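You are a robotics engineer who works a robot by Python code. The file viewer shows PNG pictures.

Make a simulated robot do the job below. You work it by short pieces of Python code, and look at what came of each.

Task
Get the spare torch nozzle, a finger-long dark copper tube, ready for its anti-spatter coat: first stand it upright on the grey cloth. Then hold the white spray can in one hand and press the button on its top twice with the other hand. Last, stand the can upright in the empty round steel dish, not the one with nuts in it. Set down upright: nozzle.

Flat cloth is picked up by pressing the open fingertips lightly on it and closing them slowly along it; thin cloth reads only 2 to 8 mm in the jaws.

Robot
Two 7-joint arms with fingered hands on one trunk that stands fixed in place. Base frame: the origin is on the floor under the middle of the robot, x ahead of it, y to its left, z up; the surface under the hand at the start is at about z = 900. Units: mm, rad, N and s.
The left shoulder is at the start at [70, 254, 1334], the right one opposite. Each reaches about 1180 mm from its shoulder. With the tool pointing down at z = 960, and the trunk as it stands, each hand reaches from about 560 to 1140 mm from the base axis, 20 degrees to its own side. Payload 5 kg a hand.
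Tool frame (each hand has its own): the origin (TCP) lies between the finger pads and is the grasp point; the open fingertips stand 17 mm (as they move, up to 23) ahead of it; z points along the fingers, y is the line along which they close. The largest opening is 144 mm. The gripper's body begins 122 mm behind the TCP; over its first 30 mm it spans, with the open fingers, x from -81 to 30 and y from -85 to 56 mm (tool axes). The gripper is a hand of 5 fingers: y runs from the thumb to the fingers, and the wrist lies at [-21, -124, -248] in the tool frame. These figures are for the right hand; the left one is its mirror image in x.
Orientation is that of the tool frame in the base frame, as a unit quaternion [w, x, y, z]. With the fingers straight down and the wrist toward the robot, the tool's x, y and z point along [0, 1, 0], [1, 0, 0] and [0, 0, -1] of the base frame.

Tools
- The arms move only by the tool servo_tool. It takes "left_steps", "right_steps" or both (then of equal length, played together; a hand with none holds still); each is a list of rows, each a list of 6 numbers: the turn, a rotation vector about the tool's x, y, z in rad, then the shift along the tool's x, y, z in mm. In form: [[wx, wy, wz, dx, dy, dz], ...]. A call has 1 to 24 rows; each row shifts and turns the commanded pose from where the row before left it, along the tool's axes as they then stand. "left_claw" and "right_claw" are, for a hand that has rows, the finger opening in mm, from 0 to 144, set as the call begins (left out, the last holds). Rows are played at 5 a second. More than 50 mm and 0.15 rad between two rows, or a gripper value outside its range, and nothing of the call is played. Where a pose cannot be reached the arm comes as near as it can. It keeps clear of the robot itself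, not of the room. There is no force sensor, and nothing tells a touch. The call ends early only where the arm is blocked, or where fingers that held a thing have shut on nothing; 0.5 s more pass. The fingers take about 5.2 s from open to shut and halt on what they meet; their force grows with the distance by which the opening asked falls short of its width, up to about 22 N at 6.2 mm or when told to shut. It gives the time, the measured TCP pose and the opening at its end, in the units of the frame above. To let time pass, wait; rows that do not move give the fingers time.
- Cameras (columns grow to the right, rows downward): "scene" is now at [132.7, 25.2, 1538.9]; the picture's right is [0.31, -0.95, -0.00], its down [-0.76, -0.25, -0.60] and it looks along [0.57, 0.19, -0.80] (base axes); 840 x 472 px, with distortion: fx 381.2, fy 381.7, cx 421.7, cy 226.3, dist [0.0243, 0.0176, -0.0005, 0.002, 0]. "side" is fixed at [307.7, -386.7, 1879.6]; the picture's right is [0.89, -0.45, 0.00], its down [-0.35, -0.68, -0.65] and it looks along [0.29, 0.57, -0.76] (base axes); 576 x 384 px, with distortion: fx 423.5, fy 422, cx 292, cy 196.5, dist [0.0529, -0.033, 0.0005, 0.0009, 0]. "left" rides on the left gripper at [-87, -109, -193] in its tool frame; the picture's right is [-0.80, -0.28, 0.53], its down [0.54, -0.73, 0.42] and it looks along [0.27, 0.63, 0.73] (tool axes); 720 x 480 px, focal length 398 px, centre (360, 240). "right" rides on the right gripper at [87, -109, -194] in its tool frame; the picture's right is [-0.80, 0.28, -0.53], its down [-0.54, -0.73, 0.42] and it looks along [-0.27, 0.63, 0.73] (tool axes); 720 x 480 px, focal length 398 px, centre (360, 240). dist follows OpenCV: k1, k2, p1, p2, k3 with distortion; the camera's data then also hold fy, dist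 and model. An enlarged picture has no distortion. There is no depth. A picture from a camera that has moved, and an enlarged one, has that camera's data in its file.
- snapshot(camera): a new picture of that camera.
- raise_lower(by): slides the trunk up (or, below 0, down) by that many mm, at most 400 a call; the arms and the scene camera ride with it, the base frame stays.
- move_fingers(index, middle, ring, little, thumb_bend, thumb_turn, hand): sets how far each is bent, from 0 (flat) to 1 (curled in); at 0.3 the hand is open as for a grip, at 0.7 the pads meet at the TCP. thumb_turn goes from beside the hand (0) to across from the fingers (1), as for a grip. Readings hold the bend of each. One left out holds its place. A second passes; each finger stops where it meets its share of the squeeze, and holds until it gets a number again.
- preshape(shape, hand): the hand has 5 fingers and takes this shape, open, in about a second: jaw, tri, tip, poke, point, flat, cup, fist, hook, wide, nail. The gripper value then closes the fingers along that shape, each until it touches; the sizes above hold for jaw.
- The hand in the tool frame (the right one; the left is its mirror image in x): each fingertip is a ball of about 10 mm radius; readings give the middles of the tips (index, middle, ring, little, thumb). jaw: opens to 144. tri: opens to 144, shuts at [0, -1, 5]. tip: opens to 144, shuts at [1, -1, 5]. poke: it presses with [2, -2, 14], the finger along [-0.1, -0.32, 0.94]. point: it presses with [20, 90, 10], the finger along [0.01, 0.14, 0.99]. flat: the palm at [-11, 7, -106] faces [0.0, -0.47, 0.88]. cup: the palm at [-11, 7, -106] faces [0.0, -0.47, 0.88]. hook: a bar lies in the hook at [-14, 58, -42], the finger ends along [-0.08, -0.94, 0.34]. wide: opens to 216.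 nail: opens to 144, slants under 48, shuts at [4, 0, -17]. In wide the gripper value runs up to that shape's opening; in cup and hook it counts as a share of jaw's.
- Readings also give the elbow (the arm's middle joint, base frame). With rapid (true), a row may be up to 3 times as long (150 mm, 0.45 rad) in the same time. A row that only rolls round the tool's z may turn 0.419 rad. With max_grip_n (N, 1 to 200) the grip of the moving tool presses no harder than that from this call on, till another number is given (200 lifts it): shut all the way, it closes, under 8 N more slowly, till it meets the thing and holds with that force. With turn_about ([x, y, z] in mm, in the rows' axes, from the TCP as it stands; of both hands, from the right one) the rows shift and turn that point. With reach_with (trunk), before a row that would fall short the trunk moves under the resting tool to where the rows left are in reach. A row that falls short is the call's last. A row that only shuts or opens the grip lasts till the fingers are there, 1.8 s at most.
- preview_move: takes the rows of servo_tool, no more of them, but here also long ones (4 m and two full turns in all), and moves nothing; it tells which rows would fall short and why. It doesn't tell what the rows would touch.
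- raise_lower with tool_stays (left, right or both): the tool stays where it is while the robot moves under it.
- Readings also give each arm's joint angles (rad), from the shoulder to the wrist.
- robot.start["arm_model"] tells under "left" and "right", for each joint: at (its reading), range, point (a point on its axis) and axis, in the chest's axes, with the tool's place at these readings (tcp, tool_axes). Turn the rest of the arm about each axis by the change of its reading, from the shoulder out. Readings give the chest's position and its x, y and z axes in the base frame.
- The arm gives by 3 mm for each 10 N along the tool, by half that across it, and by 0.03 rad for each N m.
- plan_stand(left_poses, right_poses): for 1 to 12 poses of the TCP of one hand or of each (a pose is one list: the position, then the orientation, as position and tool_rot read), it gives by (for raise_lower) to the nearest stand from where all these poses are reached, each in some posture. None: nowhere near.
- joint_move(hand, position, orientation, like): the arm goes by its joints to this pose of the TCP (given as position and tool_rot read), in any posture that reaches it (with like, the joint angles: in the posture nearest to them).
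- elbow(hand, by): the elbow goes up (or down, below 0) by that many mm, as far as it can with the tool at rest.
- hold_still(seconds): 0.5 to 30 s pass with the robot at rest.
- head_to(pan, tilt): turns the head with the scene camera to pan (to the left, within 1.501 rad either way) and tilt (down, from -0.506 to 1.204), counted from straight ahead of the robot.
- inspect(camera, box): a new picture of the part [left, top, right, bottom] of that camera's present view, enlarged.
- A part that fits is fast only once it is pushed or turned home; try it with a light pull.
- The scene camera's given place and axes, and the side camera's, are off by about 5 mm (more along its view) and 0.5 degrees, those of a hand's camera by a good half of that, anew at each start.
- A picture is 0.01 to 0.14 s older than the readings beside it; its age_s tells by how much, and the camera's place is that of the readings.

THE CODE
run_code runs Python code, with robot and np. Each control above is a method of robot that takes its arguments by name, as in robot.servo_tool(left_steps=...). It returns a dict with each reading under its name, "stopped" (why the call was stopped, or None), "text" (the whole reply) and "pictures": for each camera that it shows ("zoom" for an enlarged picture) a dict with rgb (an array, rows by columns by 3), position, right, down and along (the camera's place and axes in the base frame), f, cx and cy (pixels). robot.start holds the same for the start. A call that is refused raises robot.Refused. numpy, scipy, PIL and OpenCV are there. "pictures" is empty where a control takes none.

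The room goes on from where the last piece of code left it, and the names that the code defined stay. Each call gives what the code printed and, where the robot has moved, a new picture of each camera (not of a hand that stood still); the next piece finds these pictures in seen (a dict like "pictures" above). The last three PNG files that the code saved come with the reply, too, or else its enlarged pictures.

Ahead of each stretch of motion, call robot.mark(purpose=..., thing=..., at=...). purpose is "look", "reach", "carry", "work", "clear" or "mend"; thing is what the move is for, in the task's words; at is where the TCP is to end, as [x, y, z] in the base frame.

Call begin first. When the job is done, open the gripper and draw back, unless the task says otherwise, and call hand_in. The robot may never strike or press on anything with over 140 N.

Request:
begin()

```text
The code runs in /workdir/runs/start0.
t: 0.0
left_position: [734.9, 424.7, 1317.9]
left_tool_rot: [0.001, 0.707, 0.707, -0.002]
left_width: 143.6
left_shape: jaw
left_bend: [0.3, 0.3, 0.3, 0.3, 0.3, 0.97]
left_fingertips: [[-9.1, 81.1, 5.0], [15.2, 81.5, 6.0], [39.2, 82.9, -1.0], [61.8, 80.7, -25.7], [-0.1, -83.4, 3.2]]
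left_joint angles: [1.117, 0.77, -0.267, 1.805, 0.908, -1.995, 0.389]
left_elbow: [392.4, 573.9, 1214.0]
right_position: [814.4, -178.7, 1247.9]
right_tool_rot: [0.0, 0.707, 0.707, 0.0]
right_width: 143.7
right_shape: jaw
right_bend: [0.3, 0.3, 0.3, 0.3, 0.3, 0.97]
right_fingertips: [[8.3, 80.6, 6.0], [-16.4, 82.2, 5.8], [-38.6, 83.5, -1.1], [-60.9, 79.5, -25.6], [0.1, -82.9, 3.4]]
right_joint angles: [1.222, 0.492, -0.672, 1.738, 0.745, -1.873, 0.707]
right_elbow: [476.4, -454.5, 1217.6]
trunk travel left (down, up): [-432.0, 508.0]
chest position: [7.4, 1.3, 1334.4]
chest axes: [[1.0, 0.0, -0.0063], [0.0, 1.0, -0.001], [0.0063, 0.001, 1.0]]
head pan, tilt: [0.314, 0.918]
at 0 s; pictures: scene, right, left, side
```

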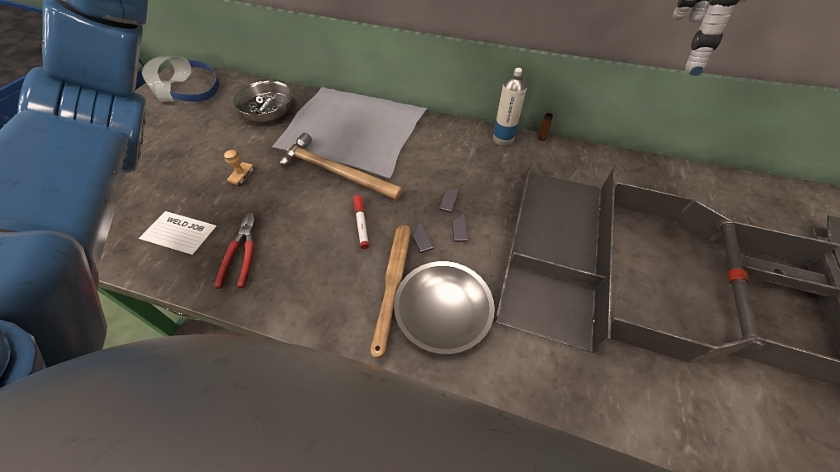

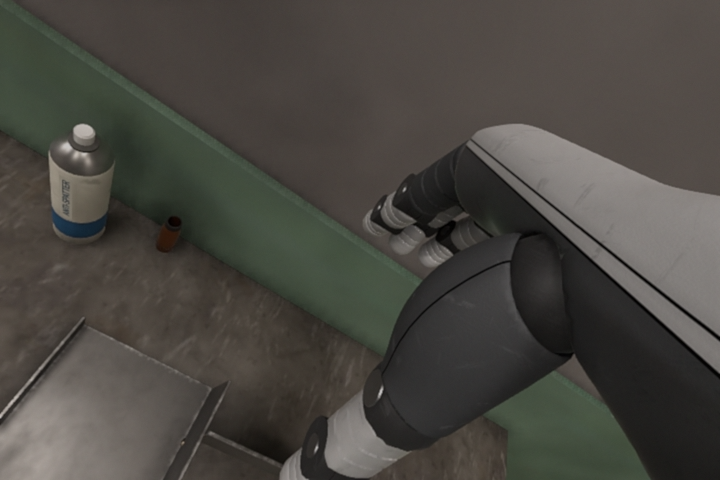

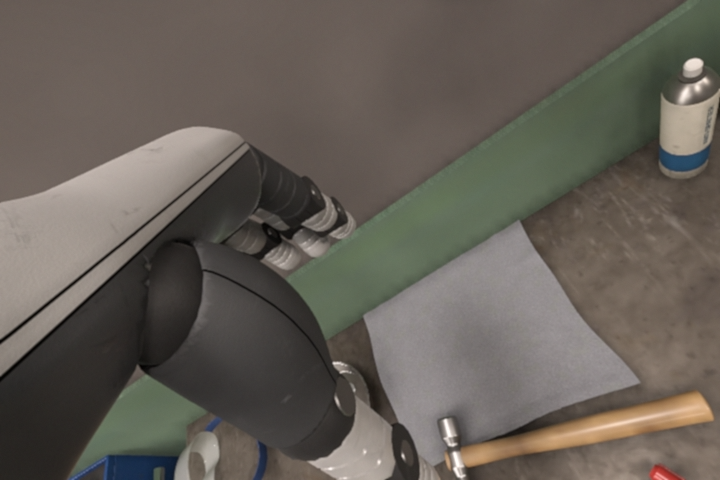

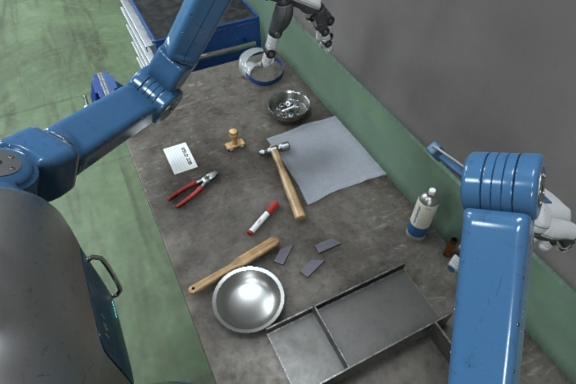

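```python
import numpy as np, cv2, json
from PIL import Image
S=robot.start
print(S.keys())
print(json.dumps(S['arm_model'],default=str)[:4000])
for k,p in S['pictures'].items():
    print(k,{a:(b if a!='rgb' else b.shape) for a,b in p.items()})
z1=robot.inspect(camera='scene',box=[470,55,590,155])
z2=robot.inspect(camera='right',box=[20,110,220,270])
z3=robot.inspect(camera='side',box=[390,175,490,275])
for z in (z1,z2,z3):
    print({a:(b if a!='rgb' else b.shape) for a,b in z['pictures']['zoom'].items()})
```

```text
dict_keys(['stopped', 'text', 't', 'left_position', 'left_tool_rot', 'left_width', 'left_shape', 'left_bend', 'left_fingertips', 'left_joint angles', 'left_elbow', 'right_position', 'right_tool_rot', 'right_width', 'right_shape', 'right_bend', 'right_fingertips', 'right_joint angles', 'right_elbow', 'trunk travel left (down, up)', 'chest position', 'chest axes', 'head pan, tilt', 'pictures', 'arm_model'])
{"left": {"at": [1.11631, 0.76969, -0.26669, 1.80537, 0.90687, -1.99474, 0.38921], "range": [[-1.15192, 2.96706], [-0.40143, 2.56563], [-2.56563, 2.56563], [0.03491, 2.51327], [-2.86234, 2.86234], [-2.00713, 2.00713], [-3.00197, 3.00197]], "point": [[61.6, 170.4, 1.0], [61.6, 252.4, 1.1], [152.5, 350.1, -42.5], [385.0, 571.6, -116.5], [469.5, 545.9, -4.5], [592.0, 444.1, 242.4], [625.6, 444.2, 198.8]], "axis": [[0.0, -1.0, -0.001], [0.4334, -0.0009, 0.9012], [-0.6472, -0.6962, 0.3105], [0.4908, -0.6922, -0.5291], [-0.417, 0.3466, -0.8402], [-0.3, -0.9251, -0.2327], [-0.6105, -0.0013, 0.792]], "slides": [false, false, false, false, false, false, false], "tcp": [719.0, 423.1, -4.5], "tool_axes": [[-0.0007, 1.0, 0.0011], [0.9999, 0.0006, 0.0109], [0.0109, 0.0011, -0.9999]]}, "right": {"at": [1.22243, 0.49166, -0.67213, 1.7387, 0.74526, -1.87274, 0.70633],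 "range": [[-1.15192, 2.96706], [-0.40143, 2.56563], [-2.56563, 2.56563], [0.03491, 2.51327], [-2.86234, 2.86234], [-2.00713, 2.00713], [-3.00197, 3.00197]], "point": [[61.6, -173.0, 0.7], [61.6, -255.0, 0.6], [178.2, -321.3, -41.0], [469.3, -456.5, -115.5], [555.5, -384.0, -28.1], [670.9, -202.1, 171.6], [704.6, -202.0, 128.0]], "axis": [[0.0, -1.0, -0.001], [-0.3354, 0.0009, -0.9421], [0.8305, -0.4717, -0.2961], [-0.1391, -0.6905, 0.7098], [0.3929, 0.6195, 0.6796], [0.5142, -0.7607, 0.3961], [0.611, 0.0008, -0.7916]], "slides": [false, false, false, false, false, false, false], "tcp": [798.1, -180.5, -75.2], "tool_axes": [[-0.0005, 1.0, 0.0006], [0.9999, 0.0005, 0.0116], [0.0116, 0.0006, -0.9999]]}}
scene {'position': array([ 132.7,   25.2, 1538.9]), 'right': array([ 0.3096, -0.9509, -0.001 ]), 'down': array([-0.759 , -0.2465, -0.6026]), 'along': array([ 0.5728,  0.1874, -0.798 ]), 'f': 381.2, 'cx': 421.7, 'cy': 226.3, 'fy': 381.7, 'dist': array([ 0.0243,  0.0176, -0.0005,  0.002 ,  0.    ]), 'model': 'radial', 'age_s': 0.072, 'rgb': (472, 840, 3)}
right {'position': array([ 705.4,  -91.4, 1440.7]), 'right': array([ 0.2855, -0.7953,  0.5347]), 'down': array([-0.7259, -0.5437, -0.4212]), 'along': array([ 0.6257, -0.2679, -0.7326]), 'f': 397.7, 'cx': 360.0, 'cy': 240.0, 'age_s': 0.08, 'rgb': (480, 720, 3)}
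left {'position': array([ 627. ,  338.6, 1512.4]), 'right': array([-0.2839, -0.7967, -0.5336]), 'down': array([-0.7261,  0.542 , -0.4231]), 'along': array([ 0.6262,  0.2674, -0.7323]), 'f': 397.7, 'cx': 360.0, 'cy': 240.0, 'age_s': 0.076, 'rgb': (480, 720, 3)}
side {'position': array([ 307.7, -386.7, 1879.6]), 'right': array([ 0.8907, -0.4546,  0.    ]), 'down': array([-0.3473, -0.6806, -0.6451]), 'along': array([ 0.2933,  0.5746, -0.7641]), 'f': 423.5, 'cx': 292.0, 'cy': 196.5, 'fy': 422.0, 'dist': array([ 0.0529, -0.033 ,  0.0005,  0.0009,  0.    ]), 'model': 'radial', 'age_s': 0.066, 'rgb': (384, 576, 3)}
{'position': array([ 132.7,   25.2, 1538.9]), 'right': array([ 0.3096, -0.9509, -0.001 ]), 'down': array([-0.759 , -0.2465, -0.6026]), 'along': array([ 0.5728,  0.1874, -0.798 ]), 'f': 1821.1, 'cx': -92.5, 'cy': 811.4, 'age_s': 0.072, 'rgb': (475, 840, 3)}
{'position': array([ 705.4,  -91.4, 1440.7]), 'right': array([ 0.2855, -0.7953,  0.5347]), 'down': array([-0.7259, -0.5437, -0.4212]), 'along': array([ 0.6257, -0.2679, -0.7326]), 'f': 1193.1, 'cx': 1080.0, 'cy': 390.0, 'age_s': 0.08, 'rgb': (480, 720, 3)}
{'position': array([ 307.7, -386.7, 1879.6]), 'right': array([ 0.8907, -0.4546,  0.    ]), 'down': array([-0.3473, -0.6806, -0.6451]), 'along': array([ 0.2933,  0.5746, -0.7641]), 'f': 1628.4, 'cx': -276.0, 'cy': 82.5, 'age_s': 0.066, 'rgb': (384, 576, 3)}
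at 0 s; pictures: 002_zoom.png, 003_zoom.png, 004_zoom.png
```

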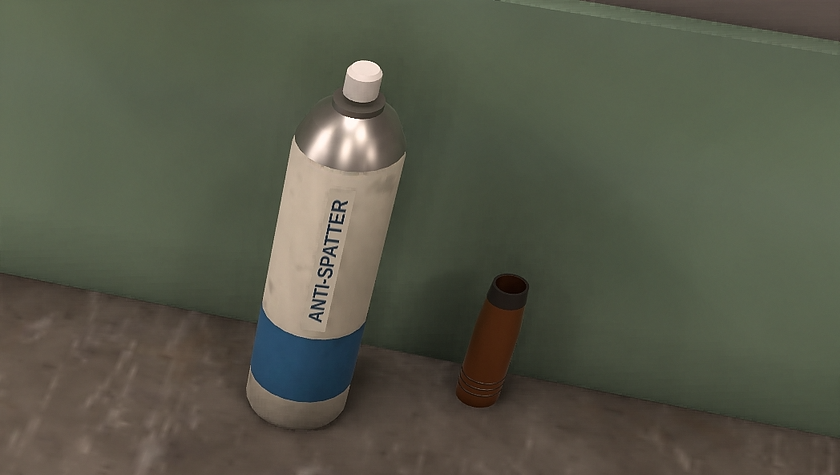

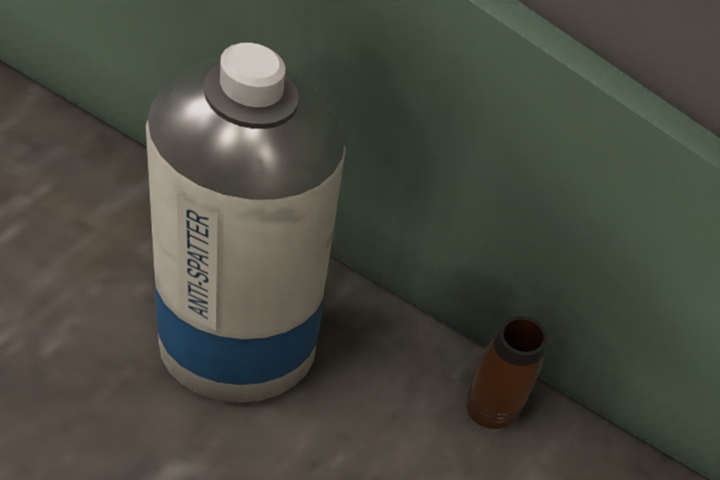

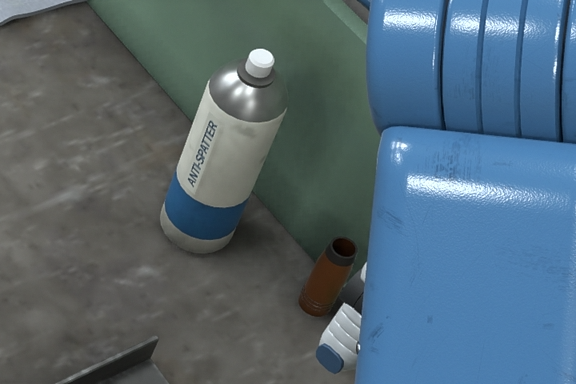

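```python
from scipy.spatial.transform import Rotation as Rot
from scipy.optimize import least_squares
np.set_printoptions(precision=3,suppress=True,linewidth=160)
def ray(p,u,v):
    fx=p['f'];fy=p.get('fy',fx)
    if 'dist' in p and p['dist'] is not None:
        K=np.array([[fx,0,p['cx']],[0,fy,p['cy']],[0,0,1.]])
        x,y=cv2.undistortPoints(np.array([[[u,v]]],float),K,np.array(p['dist'],float))[0,0]
    else: x=(u-p['cx'])/fx;y=(v-p['cy'])/fy
    d=x*np.array(p['right'])+y*np.array(p['down'])+np.array(p['along'])
    return np.array(p['position'],float),d/np.linalg.norm(d)
def onz(p,u,v,z=900):
    o,d=ray(p,u,v);return o+d*(z-o[2])/d[2]
def proj(p,X):
    X=np.atleast_2d(X)-p['position']
    c=np.stack([X@p['right'],X@p['down'],X@p['along']],1)
    x=c[:,0]/c[:,2];y=c[:,1]/c[:,2]
    if 'dist' in p:
        k1,k2,p1,p2,k3=p['dist'];r=x*x+y*y;s=1+k1*r+k2*r*r+k3*r**3
        x,y=x*s+2*p1*x*y+p2*(r+2*x*x),y*s+p1*(r+2*y*y)+2*p2*x*y
    return np.stack([x*p['f']+p['cx'],y*p.get('fy',p['f'])+p['cy']],1)
def tri(*obs):
    A=np.zeros((3,3));b=np.zeros(3);rs=[]
    for p,u,v in obs:
        o,d=ray(p,u,v);M=np.eye(3)-np.outer(d,d);A+=M;b+=M@o;rs.append((o,M))
    X=np.linalg.solve(A,b)
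    return X,np.array([np.linalg.norm(M@(X-o)) for o,M in rs])
Z1,Z2,Z3=[z['pictures']['zoom'] for z in (z1,z2,z3)]
P0=S['pictures']
print('button top',tri((Z1,365,70.5),(Z2,253,62),(Z3,261.5,58),(P0['left'],694,64)))
print('noz top',tri((Z1,511,284),(Z2,523.5,334.5),(Z3,344,247.5)))
for z in (895,900,905):
  print(z,'noz base',onz(Z1,477,393,z),onz(Z2,492,407,z),onz(Z3,316,302,z))
  print(z,'can base',onz(Z1,296,398,z),onz(Z2,237,345,z),onz(Z3,197,222,z))
print('wall',onz(Z1,0,272),onz(Z1,400,350),onz(Z1,839,437),onz(Z2,0,60),onz(Z2,400,298),onz(Z2,710,479),onz(P0['left'],520,221),onz(P0['left'],330,338))
print('cloth',[onz(P0['scene'],*a) for a in [(322,88),(427,108),(390,178),(273,147)]])
print('cloth',[onz(P0['left'],*a) for a in [(363,315),(520,221),(640,382)]])
print('cloth c',tri((P0['scene'],427,108),(P0['left'],520,221),(P0['side'],386,174)),tri((P0['scene'],390,178),(P0['left'],640,382),(P0['side'],307,204)))
z4=robot.inspect(camera='scene',box=[360,220,540,370])
z5=robot.inspect(camera='side',box=[185,240,315,345])
z6=robot.inspect(camera='scene',box=[225,70,445,205])
Z4,Z5,Z6=[z['pictures']['zoom'] for z in (z4,z5,z6)]
```

```text
button top (array([ 929.572,   65.894, 1085.373]), array([5.101, 2.194, 4.464, 2.854]))
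noz top (array([965.009, -25.029, 963.187]), array([4.044, 3.064, 5.406]))
895 noz base [956.281 -26.844 895.   ] [963.87  -28.067 895.   ] [967.485 -19.275 895.   ]
895 can base [922.359  64.626 895.   ] [930.436  65.421 895.   ] [935.292  75.037 895.   ]
900 noz base [949.885 -26.44  900.   ] [961.502 -28.648 900.   ] [964.135 -21.141 900.   ]
900 can base [916.228  64.32  900.   ] [928.374  63.984 900.   ] [932.105  72.692 900.   ]
905 noz base [943.49  -26.036 905.   ] [959.134 -29.228 905.   ] [960.784 -23.007 905.   ]
905 can base [910.096  64.014 905.   ] [926.312  62.547 905.   ] [928.918  70.347 905.   ]
wall [971.421 243.932 900.   ] [972.73   17.968 900.   ] [ 972.925 -209.963  900.   ] [984.589 204.672 900.   ] [984.639  30.906 900.   ] [ 986.271 -127.349  900.   ] [988.239 286.386 900.   ] [987.448 693.175 900.   ]
cloth [array([975.427, 602.068, 900.   ]), array([980.2  , 286.862, 900.   ]), array([701.974, 288.718, 900.   ]), array([711.217, 602.594, 900.   ])]
cloth [array([992.533, 611.442, 900.   ]), array([988.239, 286.386, 900.   ]), array([708.26 , 289.964, 900.   ])]
cloth c (array([983.56 , 288.78 , 904.416]), array([5.851, 2.634, 5.45 ])) (array([705.295, 292.062, 904.785]), array([6.709, 2.861, 6.693]))
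at 0 s; pictures: 005_zoom.png, 006_zoom.png, 007_zoom.png
```

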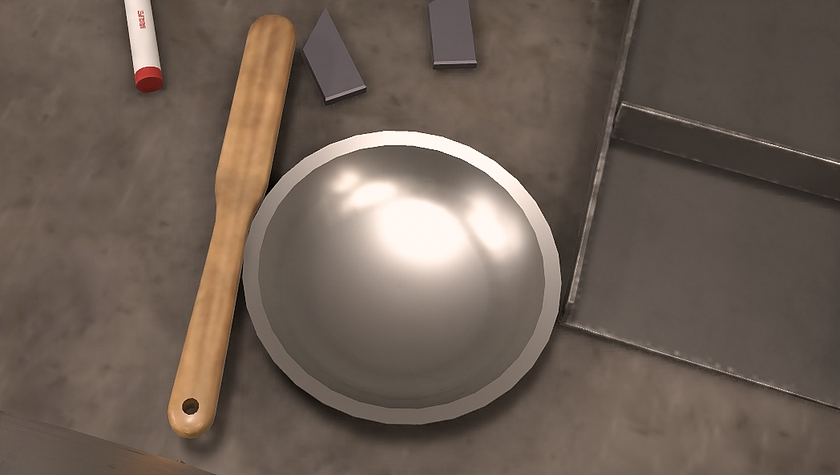

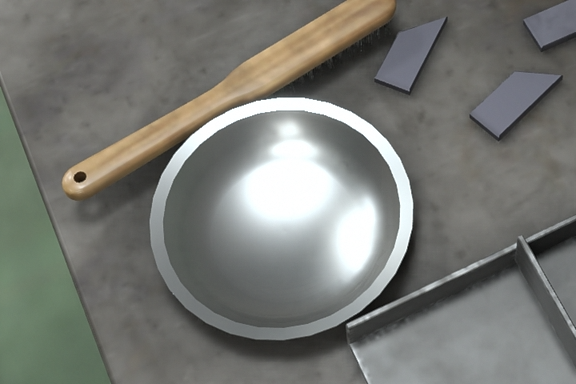

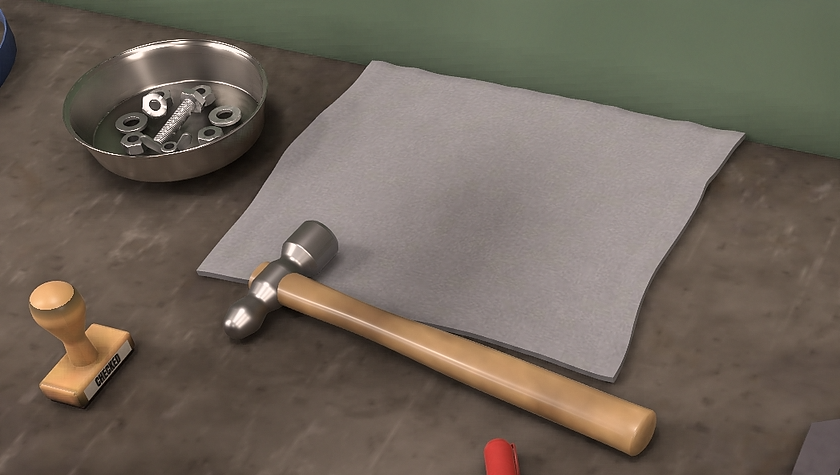

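```python
z7=robot.inspect(camera='left',box=[540,40,720,200])
z8=robot.inspect(camera='right',box=[130,200,220,265])
z9=robot.inspect(camera='scene',box=[380,0,840,260])
Z7,Z8,Z9=[z['pictures']['zoom'] for z in (z7,z8,z9)]
```

```text
at 0 s; pictures: 008_zoom.png, 009_zoom.png, 010_zoom.png
```

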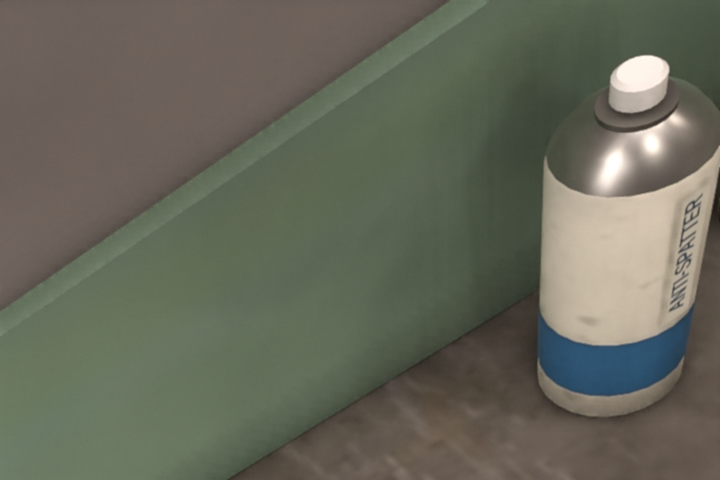

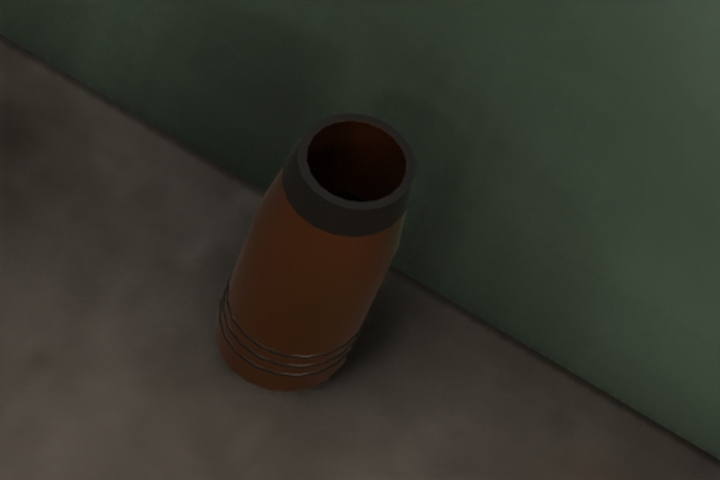

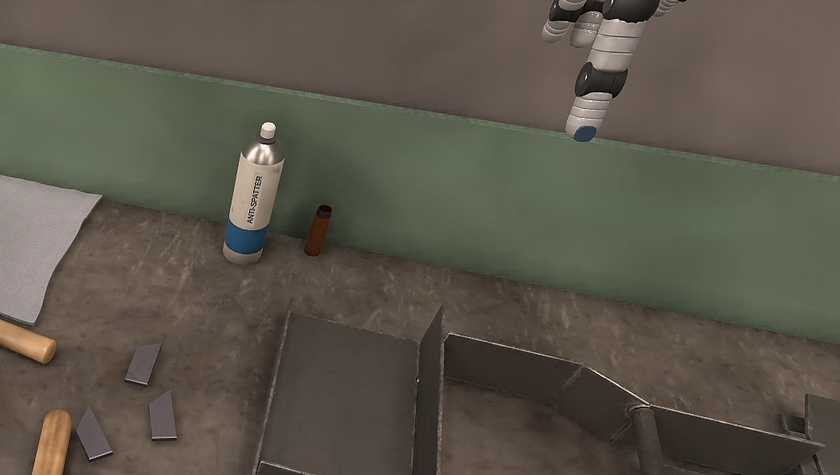

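```python
L0,R0,SC0,SD0=P0['left'],P0['right'],P0['scene'],P0['side']
pts={
'btn':[('scene',Z1,365,70.5),('right',Z2,253,62),('side',Z3,261.5,58),('left',Z7,640,73)],
'noz':[('scene',Z1,511,284),('right',Z8,356.5,161),('side',Z3,344,247.5)],
'c1':[('scene',Z6,746,133),('left',L0,520,221),('side',SD0,386,174)],
'c2':[('scene',Z6,615,377),('left',L0,640,382),('side',SD0,307,204)],
'c3':[('scene',Z6,373,60),('left',L0,363,315),('side',SD0,335,116)],
'hole':[('scene',Z4,190.5,406),('side',Z5,80,177)],
'f1':[('scene',Z9,292,298),('right',R0,84,318),('side',Z3,157,337)],
'f2':[('scene',Z9,443,305),('right',R0,227,381)],
'p1':[('scene',Z4,326,9),('side',Z5,447,16)],
'p2':[('scene',Z4,326,98),('side',Z5,375,78)],
'p3':[('scene',Z4,365,86),('side',Z5,409,90)],
'f3':[('scene',Z4,623,102),('side',Z5,521,237)],
}
wallpts=[('scene',Z1,0,272),('scene',Z1,400,350),('scene',Z1,839,437),('right',Z2,0,60),('right',Z8,0,36),('right',Z8,719,468),('left',Z7,230,479),('left',Z7,530,294),('side',Z3,90,5),('side',Z3,300,246)]
cams=['scene','side','left','right']
def adj(p,c):
    q=dict(p);Rm=Rot.from_rotvec(c[3:]).as_matrix()
    q['position']=np.array(p['position'])+c[:3]
    for k in('right','down','along'):q[k]=Rm@p[k]
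    return q
names=list(pts)
def res(x):
    C={k:x[6*i:6*i+6] for i,k in enumerate(cams)};r=[]
    for k in cams:
        s=1 if k in('scene','side') else .55
        r+=list(C[k][:3]/(4*s))+list(C[k][3:]/(0.006*s))
    for i,n in enumerate(names):
        X=x[26+3*i:29+3*i]
        for c,p,u,v in pts[n]:
            r+=list((proj(adj(p,C[c]),X)[0]-[u,v])/(1.0 if p['f']<1000 else 1.5))
        if n in('c1','c2','c3'): r.append((X[2]-904)/3)
        if n in('p1','p2','p3'): r.append((X[2]-905)/3)
    for c,p,u,v in wallpts:
        X=onz(adj(p,C[c]),u,v,900);r.append((X[0]-x[24]-x[25]*X[1])/1.0)
    # nozzle base, can base under the tops
    for n,obs in(('noz',[('scene',Z1,477,393),('right',Z8,284,335),('side',Z3,316,302)]),):
        X=x[26+3*names.index(n):][:3]
        for c,p,u,v in obs: r+=list((onz(adj(p,C[c]),u,v,900)-X)[:2]/1.5)
    return np.array(r)
x0=np.r_[np.zeros(24),985,0,np.concatenate([tri(*[o[1:] for o in pts[n]])[0] for n in names])]
sol=least_squares(res,x0,x_scale='jac');x=sol.x
CC={k:x[6*i:6*i+6] for i,k in enumerate(cams)}
print(sol.cost,CC,x[24:26])
for i,n in enumerate(names):print(n,x[26+3*i:29+3*i])
def onx(p,u,v,xx):
    o,d=ray(p,u,v);return o+d*(xx-o[0])/d[0]
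print('board top',onx(adj(Z7,CC['left']),0,336,x[24]),onx(adj(Z7,CC['left']),490,0,x[24]),onx(adj(Z2,CC['right']),470,0,x[24]),onx(adj(Z2,CC['right']),719,168,x[24]),onx(adj(Z1,CC['scene']),839,54,x[24]))
# dish rim
rim4=[(400,130.5),(243,270),(561,285),(410,424),(295,164),(520,184),(290,379),(527,368)]
rim5=[(288,97),(150,225),(413,210),(275,340),(191,133),(372,127),(190,313),(380,292)]
def rr(q):
    r=[]
    for p,c,L in((Z4,'scene',rim4),(Z5,'side',rim5)):
        for u,v in L:r.append(np.linalg.norm(onz(adj(p,CC[c]),u,v,q[2])[:2]-q[:2])-q[3])
    return r
s=least_squares(rr,[450,80,930,85]);print('dish',s.x,s.fun)
```

```text
11.191160831802872 {'scene': array([ 1.204,  0.144,  2.575,  0.002, -0.005, -0.002]), 'side': array([-0.272, -1.926,  1.712, -0.006, -0.001,  0.003]), 'left': array([ 0.525, -0.57 , -1.23 , -0.   ,  0.001, -0.   ]), 'right': array([-0.807,  1.109,  0.001,  0.001, -0.001,  0.   ])} [984.946   0.002]
btn [ 929.277   65.11  1087.847]
noz [962.919 -26.864 969.195]
c1 [984.718 285.547 906.081]
c2 [707.667 289.094 905.644]
c3 [988.958 607.815 903.997]
hole [317.731 160.685 936.477]
f1 [829.22  -11.844 927.617]
f2 [ 827.502 -177.893  964.859]
p1 [604.75  182.72  904.287]
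p2 [534.961 159.427 905.4  ]
p3 [552.151 139.155 904.823]
f3 [557.286 -15.469 950.63 ]
board top [ 984.946  290.297 1102.692] [ 984.946   77.896 1102.767] [ 984.946   33.794 1102.234] [ 984.946  -59.078 1102.4  ] [ 984.946 -134.28  1100.534]
dish [429.361  81.747 926.81   87.605] [ 0.1   -0.584  0.46   0.314  0.293 -0.206  0.26  -0.783  0.04  -1.036  0.374  0.117  0.949 -0.708  0.443 -0.033]
at 0 s; pictures: none, as the robot has not moved
```

```python
def circ(c,r,z,n=60):
    a=np.linspace(0,2*np.pi,n);return np.stack([c[0]+r*np.cos(a),c[1]+r*np.sin(a),np.full(n,z)],1)
def draw(p,curves,im=None,col=(0,255,0)):
    im=np.ascontiguousarray(p['rgb']).copy() if im is None else im
    for c in curves:
        uv=proj(p,c);cv2.polylines(im,[(uv*16).astype(np.int32)],False,col,1,cv2.LINE_AA,4)
    return im
can=np.array([929.3,65.1]);noz=np.array([962.9,-26.9])
cv=[circ(can,29,900),circ(can,29,1044),circ(can,9,1087),circ(can,9,1074),circ(can,14,1069),circ(noz,12,900),circ(noz,12,945),circ(noz,9.5,969)]
ims=[draw(adj(p,CC[c]),cv) for p,c in((Z2,'right'),(Z7,'left'),(Z1,'scene'),(Z8,'right'))]
Image.fromarray(np.hstack(ims[:2])).save('a.png');Image.fromarray(np.hstack([ims[2],ims[3][:475]])).save('b.png')
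```

```text
at 0 s; pictures: a.png, b.png
```

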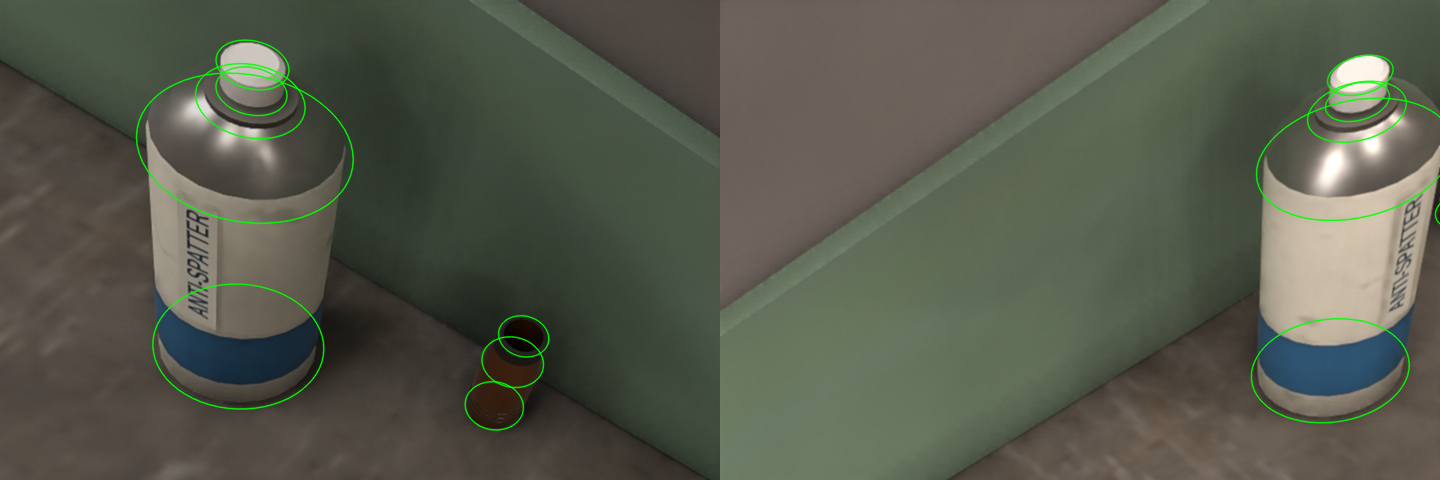

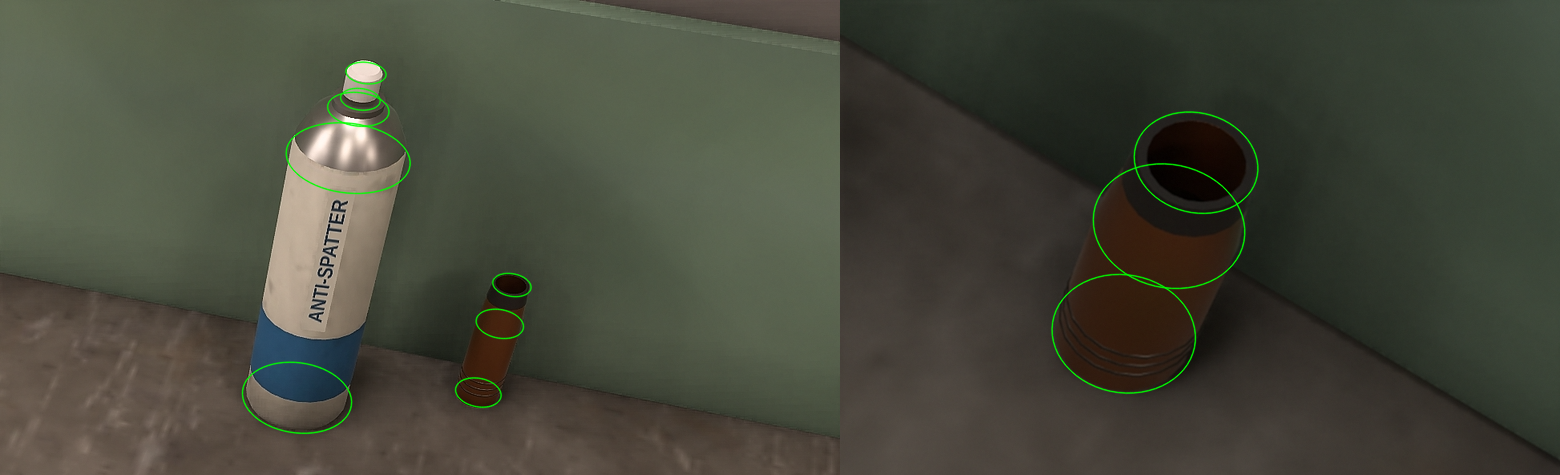

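```python
from scipy.spatial.transform import Slerp, RotationSpline
from scipy.interpolate import CubicSpline, PchipInterpolator
def q2R(q): return Rot.from_quat([q[1],q[2],q[3],q[0]]).as_matrix()
def R2q(R):
    q=Rot.from_matrix(R).as_quat();return [q[3],q[0],q[1],q[2]]
def ori(hand,yaw,pitch,roll=0):
    a,t=np.radians([yaw,pitch])
    z=np.array([np.cos(a)*np.cos(t),np.sin(a)*np.cos(t),-np.sin(t)])
    y=np.array([np.sin(a),-np.cos(a),0])*(1 if hand=='right' else -1)
    return np.stack([np.cross(y,z),y,z],1)@Rot.from_rotvec([0,0,np.radians(roll)]).as_matrix()
def pose(r,h): return np.array(r[h+'_position'],float),q2R(r[h+'_tool_rot'])
def rows_of(start,poses):
    p,R=start;out=[]
    for q,Q in poses:
        out.append([float(v) for v in np.r_[Rot.from_matrix(R.T@Q).as_rotvec(),R.T@(np.array(q)-p)]]);p,R=np.array(q,float),Q
    return out
def path(start,wps,n=None,vmax=40,wmax=0.125,ease=True):
    P=np.array([start[0]]+[w[0] for w in wps],float);Rs=Rot.from_matrix([start[1]]+[w[1] for w in wps])
    d=np.maximum(np.linalg.norm(np.diff(P,axis=0),axis=1)/vmax,(Rs[:-1].inv()*Rs[1:]).magnitude()/wmax)+1e-6
    s=np.r_[0,np.cumsum(d)]
    fp=PchipInterpolator(s,P);fr=Slerp(s,Rs)
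    def mk(n):
        t=(np.arange(n)+.5)/n
        w=np.minimum(1,np.minimum(t,1-t)/0.2+0.15) if ease else np.ones(n)
        u=np.clip(np.cumsum(w)/w.sum()*s[-1],0,s[-1])
        return [(fp(a),fr(a).as_matrix()) for a in u]
    if n: return mk(n)
    for n in range(1,80):
        ps=mk(n);r=np.array(rows_of(start,ps))
        if np.linalg.norm(r[:,:3],axis=1).max()<=wmax*1.1 and np.linalg.norm(r[:,3:],axis=1).max()<=vmax*1.1: return ps
AM=S['arm_model']
def fk(h,q,rd):
    m=AM[h];T=np.eye(4);P=[]
    for i in range(7):
        a=np.array(m['axis'][i]);p=np.array(m['point'][i]);P.append(T[:3,:3]@p+T[:3,3])
        R=Rot.from_rotvec(a/np.linalg.norm(a)*(q[i]-m['at'][i])).as_matrix();A=np.eye(4);A[:3,:3]=R;A[:3,3]=p-R@p;T=T@A
    C=np.array(rd['chest axes']).T;c=np.array(rd['chest position'])
    return C@(T[:3,:3]@m['tcp']+T[:3,3])+c,C@T[:3,:3]@np.array(m['tool_axes']).T,np.array(P)@C.T+c
def ik(h,p,R,q0,rd):
    lo,hi=np.array(AM[h]['range']).T
    def f(q):
        a,B,_=fk(h,q,rd);return np.r_[(a-p),300*Rot.from_matrix(R.T@B).as_rotvec(),2*(q-q0)]
    s=least_squares(f,np.clip(q0,lo+1e-3,hi-1e-3),bounds=(lo,hi));return s.x,np.linalg.norm(s.fun[:6])
cmd={h:pose(S,h) for h in('left','right')};last=S
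Rn=ori('right',12,45)
gN=np.r_[noz,944]-Rn@[1,0,8]
pre=gN-Rn[:,2]*75
ps=path(cmd['right'],[(pre,Rn)]);print(len(ps),pre,gN)
Rc=ori('right',50,45);pc=np.array([830,380,948.])
wp=[(pre,Rn),(gN,Rn),(gN+[-120,-20,80],Rn),(pc+[0,0,60],Rc),(pc,Rc)]
print(robot.preview_move(right_steps=rows_of(cmd['right'],wp))['text'])
q=np.array(S['right_joint angles'])
for p,R in wp:
    q,e=ik('right',p,R,q,S);J=fk('right',q,S)[2];print(q,round(e,1),J[3],J[5])
q=np.array(S['left_joint angles'])
wl=[(np.array([820,110,1040.]),ori('left',-20,12)),(np.array([929,65,1020.]),ori('left',-20,12)),(np.array([700,100,1080.]),ori('left',-60,12)),(np.array([429,82,1025.]),ori('left',-100,12))]
print(robot.preview_move(left_steps=rows_of(cmd['left'],wl))['text'])
for p,R in wl:
    q,e=ik('left',p,R,q,S);J=fk('left',q,S)[2];print(q,round(e,1),J[3],J[5])
```

```text
14 [ 904.801  -39.249 1001.983] [956.675 -28.223 948.95 ]
every row is in reach
right fingertips at the last pose, as now bent (base frame): [[896.0, 335.0, 952.0], [886.0, 321.0, 934.0], [874.0, 305.0, 922.0], [849.0, 281.0, 924.0], [765.0, 434.0, 947.0]]
[ 0.826  0.106 -0.876  1.483 -0.282 -1.75   2.282] 0.0 [ 428.544 -276.178 1033.987] [ 692.43    42.625 1162.499]
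[ 0.857  0.041 -0.888  1.232 -0.291 -1.579  2.345] 0.0 [ 437.777 -245.717 1044.615] [ 744.293   53.67  1109.443]
[ 0.773  0.16  -0.885  1.717 -0.297 -1.907  2.25 ] 0.0 [ 410.598 -301.303 1016.512] [ 624.305   33.681 1189.432]
[ 0.916 -0.346 -1.059  1.106 -0.198 -1.347  2.113] 0.0 [ 420.55   -66.199 1086.748] [ 612.198  313.77  1168.479]
[ 0.869 -0.344 -1.096  1.032 -0.236 -1.262  2.172] 0.0 [ 407.963  -66.423 1069.655] [ 612.216  313.785 1108.484]
every row is in reach
left fingertips at the last pose, as now bent (base frame): [[507.0, 62.0, 1033.0], [509.0, 66.0, 1009.0], [512.0, 77.0, 988.0], [514.0, 107.0, 972.0], [346.0, 94.0, 1025.0]]
[ 0.338  0.252 -0.645  1.927 -0.745 -1.222  2.456] 0.1 [247.724 350.048 911.655] [ 545.148   77.774 1070.777]
[ 0.515  0.125 -0.659  1.57  -0.774 -1.106  2.548] 0.0 [323.23  290.843 942.03 ] [ 654.132   32.751 1050.691]
[ 0.408  0.886 -0.796  2.236 -0.163 -0.706  2.52 ] 0.0 [ 216.883  600.385 1055.107] [ 468.706  251.943 1110.664]
[ 0.095  1.252 -0.799  2.366 -0.185  0.076  2.454] 0.0 [ 109.561  690.34  1167.483] [ 349.514  347.061 1055.704]
at 0 s; pictures: scene, side
```

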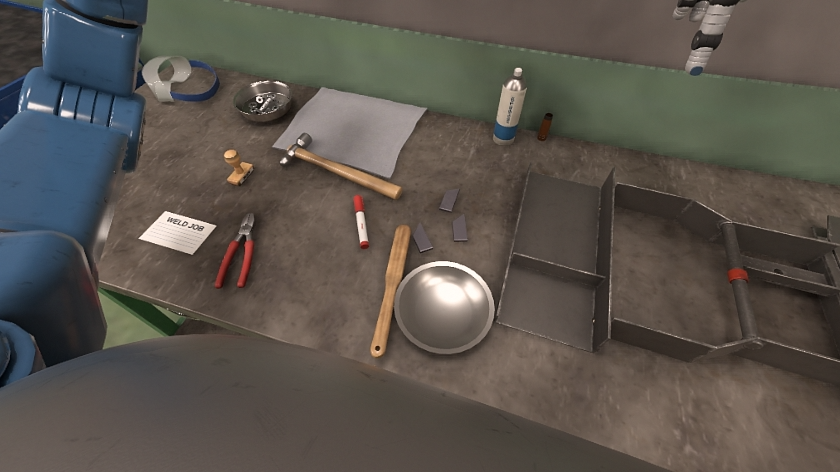

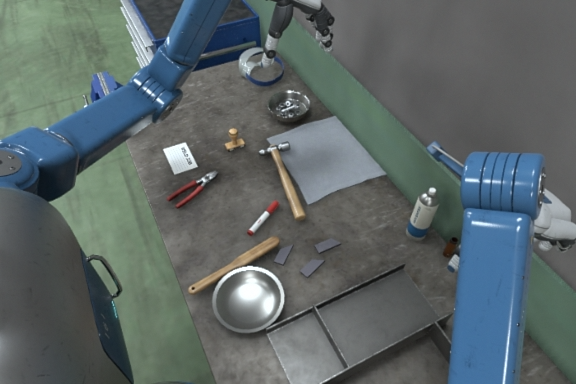

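```python
def report(r,hs):
    print('t',r['t'],'stopped',r['stopped'],'chest',r['chest position'])
    for h in hs:
        p,R=pose(r,h)
        print(h,'pos',p,'err',p-cmd[h][0],'rot err',Rot.from_matrix(R@cmd[h][1].T).as_rotvec(),'w',r[h+'_width'],'\n  elbow',r[h+'_elbow'],'q',r[h+'_joint angles'],'\n  tips',r[h+'_fingertips'],r[h+'_bend'])
def play(left=None,right=None,**kw):
    global last
    d={h:list(v) for h,v in(('left',left),('right',right)) if v is not None}
    n=max(len(v) for v in d.values())
    for h in d: d[h]+= [d[h][-1]]*(n-len(d[h]))
    for i in range(0,n,24):
        a={h+'_steps':rows_of(cmd[h],v[i:i+24]) for h,v in d.items()}
        r=robot.servo_tool(**a,**kw);last=r
        for h,v in d.items(): cmd[h]=(np.array(v[i:i+24][-1][0],float),v[i:i+24][-1][1])
        if r['stopped']: print(r['text']);break
    report(r,d);return r
pre=gN-Rn[:,2]*80
robot.mark(purpose='reach',thing='spare torch nozzle',at=[float(v) for v in gN])
r=robot.preshape(shape='tip',hand='right');print(r['text'])
ps=path(cmd['right'],[(gN-Rn[:,2]*150+[0,-25,20],ori('right',28,53)),(pre,Rn)],n=18)
r=play(right=ps,right_claw=48)
```

```text
t: 0.9
left_position: [734.7, 424.4, 1318.4]
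left_tool_rot: [0.0, 0.707, 0.707, -0.003]
left_width: 143.6
left_shape: jaw
left_bend: [0.3, 0.3, 0.3, 0.3, 0.3, 0.97]
left_fingertips: [[-9.1, 81.1, 5.0], [15.2, 81.5, 6.0], [39.2, 82.9, -1.0], [61.8, 80.7, -25.7], [-0.1, -83.4, 3.2]]
left_joint angles: [1.117, 0.77, -0.267, 1.805, 0.908, -1.997, 0.389]
left_elbow: [392.0, 573.5, 1211.0]
right_position: [814.0, -179.0, 1248.2]
right_tool_rot: [0.0, 0.707, 0.707, -0.001]
right_width: 139.8
right_shape: tip
right_bend: [0.32, 0.9, 0.92, 0.93, 0.31, 0.97]
right_fingertips: [[0.4, 76.0, 4.4], [-13.4, -5.0, -61.2], [-36.1, -9.5, -71.1], [-51.7, -12.6, -80.7], [0.1, -82.9, 3.4]]
right_joint angles: [1.223, 0.492, -0.674, 1.738, 0.745, -1.874, 0.707]
right_elbow: [476.4, -454.5, 1217.6]
trunk travel left (down, up): [-432.0, 508.0]
chest position: [7.2, 1.3, 1334.4]
chest axes: [[1.0, 0.0, -0.0061], [0.0, 1.0, -0.001], [0.0061, 0.001, 1.0]]
head pan, tilt: [0.314, 0.918]
t 5.7 stopped None chest [9.0, 3.2, 1333.3]
right pos [ 900.4  -41.3 1007.5] err [-0.943 -1.316  1.982] rot err [-0.001 -0.001  0.003] w 45.4 
  elbow [426.4, -285.3, 1031.9] q [0.82, 0.124, -0.876, 1.541, -0.279, -1.784, 2.272] 
  tips [[-0.4, 33.7, 6.3], [-11.5, -4.9, -66.7], [-34.9, -10.4, -78.4], [-52.5, -12.5, -86.9], [0.2, -34.4, 4.3]] [0.56, 0.93, 0.95, 0.96, 0.57, 1.0]
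at 6 s; pictures: scene, right, side
```

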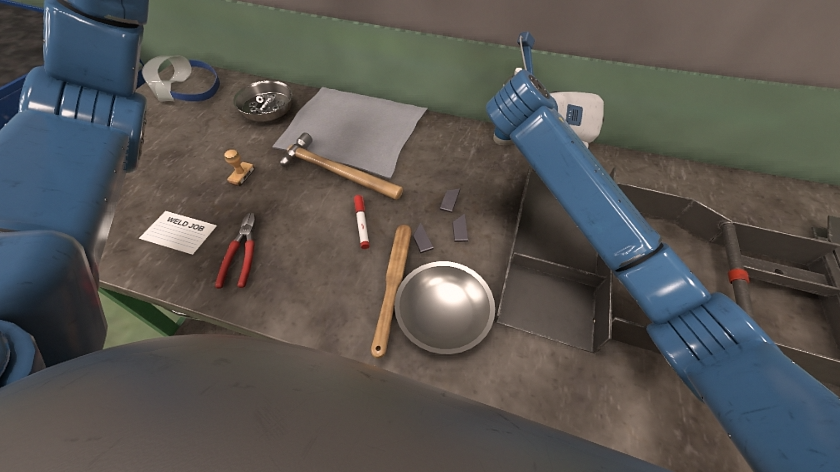

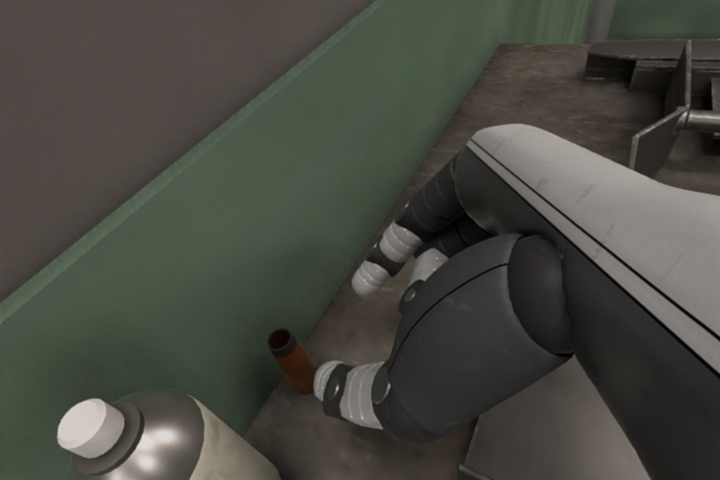

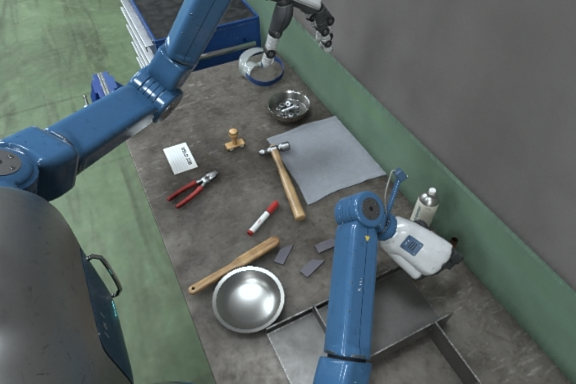

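```python
R1=seen['right'];rd1=last
z=robot.inspect(camera='right',box=[225,250,435,410]);Za=z['pictures']['zoom']
zb=robot.inspect(camera='right',box=[30,370,200,480]);Zb=zb['pictures']['zoom']
print(z['text'])
p,R=pose(last,'right')
def ball(p,c,r=10):
    d=c-p['position'];d/=np.linalg.norm(d);u=np.cross(d,[0,0,1]);u/=np.linalg.norm(u);v=np.cross(d,u);a=np.linspace(0,2*np.pi,40)[:,None]
    return c+r*(np.cos(a)*u+np.sin(a)*v)
tips=[p+R@t for t in np.array(last['right_fingertips'])[[0,4]]]
im=draw(Za,[circ(noz,11.3,900),circ(noz,11.3,945),circ(noz,9,969.5),np.array([[985,y,900] for y in range(-200,60,20)])]+[ball(Za,t) for t in tips])
im2=draw(Zb,[circ(can,8,1087),circ(can,26.3,1052)])
Image.fromarray(np.hstack([im,im2])).save('a.png')
```

```text
3.00 times; it has an f, cx and cy of its own
at 6 s; pictures: a.png
```

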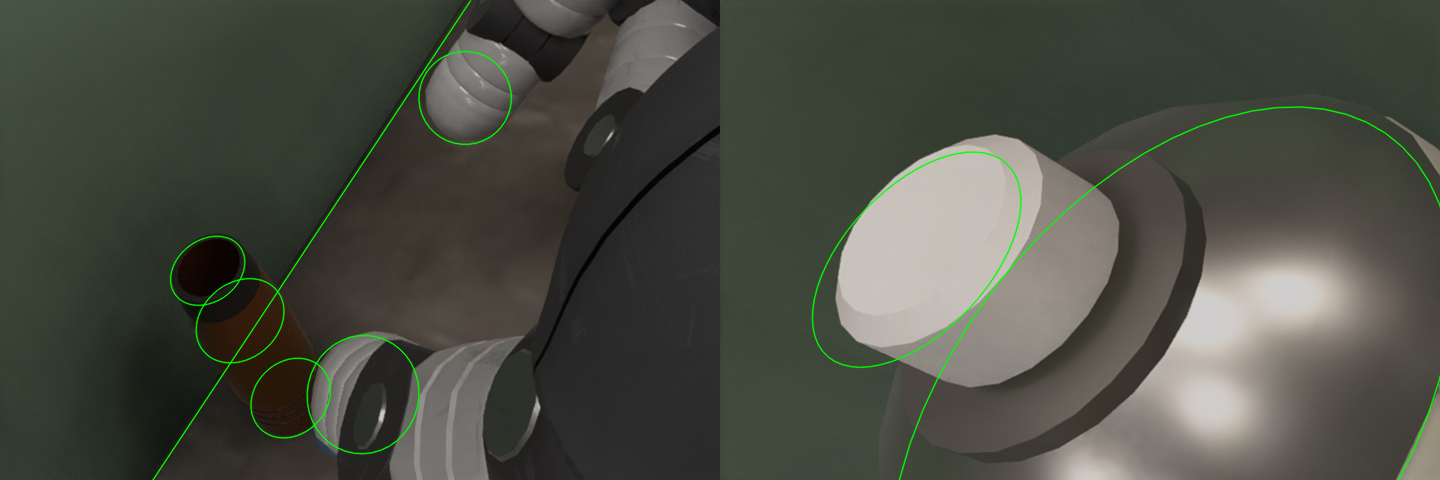

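```python
def ontool(pic,u,v,p,R,xt=0):
    o,d=ray(pic,u,v);o=R.T@(o-p);d=R.T@d;return o+d*(xt-o[0])/d[0]
for nm,uv,xt in[('th ip',(327,415),0),('th',(380,430),0),('th mcp',(410,443),0),('th2',(440,437),0),('thb',(565,358),0),('idx dip',(366,258),2),('idx pip',(390,222),4),('idx',(420,187),8),('idx mcp',(478,130),12)]:
    t=ontool(R1,*uv,p,R,xt);X=gN+Rn@t;print(nm,t,X,'can gap',round(np.linalg.norm(X[:2]-can)-26.3,1))
def sim(h,ps,rd,dz=0,q=None,every=3):
    rd=dict(rd);rd['chest position']=np.array(rd['chest position'])+[0,0,dz]
    q=np.array(rd[h+'_joint angles']) if q is None else q
    for i,(p,R) in enumerate(ps):
        q,e=ik(h,p,R,q,rd);J=fk(h,q,rd)[2]
        if i%every==0 or i==len(ps)-1: print(i,np.round(p),np.round(q,2),round(e,1),'elb',np.round(J[3]),'wr',np.round(J[5]))
    return q
pc=np.array([830,390,952.]);Rc=ori('right',60,45)
ps=path((gN,Rn),[(gN+[-25,-5,45],Rn),(gN+[-110,0,85],ori('right',25,45)),(np.array([810,180,1040]),ori('right',45,45)),(pc+[0,0,50],Rc),(pc,Rc)])
for dz in(0,80,140): print(dz);sim('right',ps,last,dz)
sc=adj(SC0,CC['scene'])
print('frame',[np.round(onz(sc,*a,950)) for a in[(613,318),(715,346),(756,338),(839,353),(609,340)]],[np.round(onz(sc,*a,900)) for a in[(611,338),(688,360),(592,351),(100,283),(300,345)]])
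```

```text
th ip [  0.    -53.328  -4.366] [942.568  23.298 952.037] can gap 17.6
th [  0.    -63.983 -54.773] [905.488  26.309 987.68 ] can gap 19.2
th mcp [  0.    -69.632 -74.955] [ 890.355   28.868 1001.951] can gap 26.9
th2 [  0.    -68.489 -89.496] [ 880.535   25.612 1012.233] can gap 36.4
thb [   0.     -51.174 -132.885] [ 854.125    2.296 1042.914] can gap 71.7
idx dip [ 2.    56.459 12.97 ] [978.768 -81.248 941.193] can gap 128.2
idx pip [  4.     75.615 -10.239] [ 968.081 -103.103  959.018] can gap 146.3
idx [  8.     81.068 -45.   ] [ 947.939 -112.959  986.426] can gap 152.7
idx mcp [ 12.     82.567 -96.67 ] [ 915.28  -121.434 1025.791] can gap 160.8
0
0 [954. -30. 958.] [ 0.86  0.05 -0.89  1.27 -0.28 -1.6   2.33] 0.0 elb [ 439. -250. 1044.] wr [ 741.   52. 1118.]
3 [ 907.  -33. 1010.] [ 0.83  0.13 -0.88  1.52 -0.25 -1.72  2.24] 0.0 elb [ 431. -286. 1035.] wr [ 689.   35. 1171.]
6 [ 837.  -17. 1036.] [ 0.77  0.24 -0.89  1.81 -0.15 -1.72  2.12] 0.0 elb [ 407. -336. 1018.] wr [ 610.    3. 1196.]
9 [ 816.   85. 1039.] [ 0.79  0.14 -0.96  1.77 -0.14 -1.67  2.08] 0.0 elb [ 418. -288. 1021.] wr [ 589.   68. 1200.]
12 [ 810.  201. 1040.] [ 0.84 -0.   -1.02  1.63 -0.11 -1.57  2.05] 0.0 elb [ 432. -221. 1036.] wr [ 589.  148. 1200.]
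15 [ 822.  325. 1028.] [ 0.91 -0.19 -1.07  1.35 -0.1  -1.4   2.04] 0.0 elb [ 439. -134. 1068.] wr [ 608.  246. 1189.]
18 [ 830.  390. 1001.] [ 0.93 -0.28 -1.09  1.15 -0.06 -1.22  2.01] 0.0 elb [ 436.  -94. 1085.] wr [ 627.  287. 1162.]
21 [830. 390. 952.] [ 0.89 -0.28 -1.12  1.09 -0.1  -1.15  2.05] 0.0 elb [ 425.  -94. 1069.] wr [ 627.  287. 1112.]
80
0 [954. -30. 958.] [ 0.8   0.04 -0.92  1.15 -0.32 -1.49  2.42] 0.0 elb [ 423. -242. 1104.] wr [ 741.   52. 1118.]
3 [ 907.  -33. 1010.] [ 0.76  0.13 -0.92  1.44 -0.28 -1.61  2.32] 0.0 elb [ 409. -286. 1091.] wr [ 689.   35. 1171.]
6 [ 837.  -17. 1036.] [ 0.69  0.26 -0.94  1.74 -0.2  -1.61  2.2 ] 0.0 elb [ 381. -344. 1074.] wr [ 610.    3. 1196.]
9 [ 816.   85. 1039.] [ 0.72  0.16 -1.01  1.71 -0.19 -1.56  2.16] 0.0 elb [ 393. -298. 1076.] wr [ 589.   68. 1200.]
12 [ 810.  201. 1040.] [ 0.77  0.02 -1.07  1.56 -0.17 -1.46  2.12] 0.0 elb [ 409. -230. 1090.] wr [ 589.  148. 1200.]
15 [ 822.  325. 1028.] [ 0.84 -0.18 -1.12  1.27 -0.16 -1.29  2.11] 0.0 elb [ 420. -138. 1122.] wr [ 608.  246. 1189.]
18 [ 830.  390. 1001.] [ 0.88 -0.28 -1.14  1.05 -0.12 -1.1   2.08] 0.0 elb [ 419.  -93. 1143.] wr [ 627.  287. 1162.]
21 [830. 390. 952.] [ 0.84 -0.29 -1.17  0.96 -0.17 -1.01  2.13] 0.0 elb [ 408.  -86. 1133.] wr [ 627.  287. 1112.]
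140
0 [954. -30. 958.] [ 0.78  0.01 -0.94  1.03 -0.35 -1.39  2.5 ] 0.0 elb [ 414. -230. 1155.] wr [ 741.   52. 1118.]
3 [ 907.  -33. 1010.] [ 0.72  0.12 -0.94  1.35 -0.31 -1.52  2.39] 0.0 elb [ 396. -282. 1137.] wr [ 689.   35. 1171.]
6 [ 837.  -17. 1036.] [ 0.65  0.26 -0.98  1.67 -0.24 -1.52  2.27] 0.0 elb [ 364. -346. 1120.] wr [ 610.    3. 1196.]
9 [ 816.   85. 1039.] [ 0.67  0.17 -1.05  1.63 -0.23 -1.46  2.22] 0.0 elb [ 376. -301. 1121.] wr [ 589.   68. 1200.]
12 [ 810.  201. 1040.] [ 0.73  0.03 -1.11  1.49 -0.21 -1.37  2.18] 0.0 elb [ 394. -233. 1134.] wr [ 589.  148. 1200.]
15 [ 822.  325. 1028.] [ 0.8  -0.18 -1.15  1.18 -0.2  -1.2   2.17] 0.0 elb [ 406. -136. 1167.] wr [ 608.  246. 1189.]
18 [ 830.  390. 1001.] [ 0.84 -0.3  -1.18  0.94 -0.18 -0.99  2.15] 0.0 elb [ 406.  -85. 1191.] wr [ 627.  287. 1162.]
21 [830. 390. 952.] [ 0.82 -0.33 -1.2   0.81 -0.23 -0.9   2.21] 0.0 elb [ 395.  -71. 1187.] wr [ 627.  287. 1112.]
frame [array([ 480., -189.,  950.]), array([ 481., -335.,  950.]), array([ 515., -394.,  950.]), array([ 527., -497.,  950.]), array([ 439., -184.,  950.])] [array([ 470., -205.,  900.]), array([ 471., -322.,  900.]), array([ 437., -176.,  900.]), array([288., 709., 900.]), array([293., 297., 900.])]
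at 6 s; pictures: none, as the robot has not moved
```

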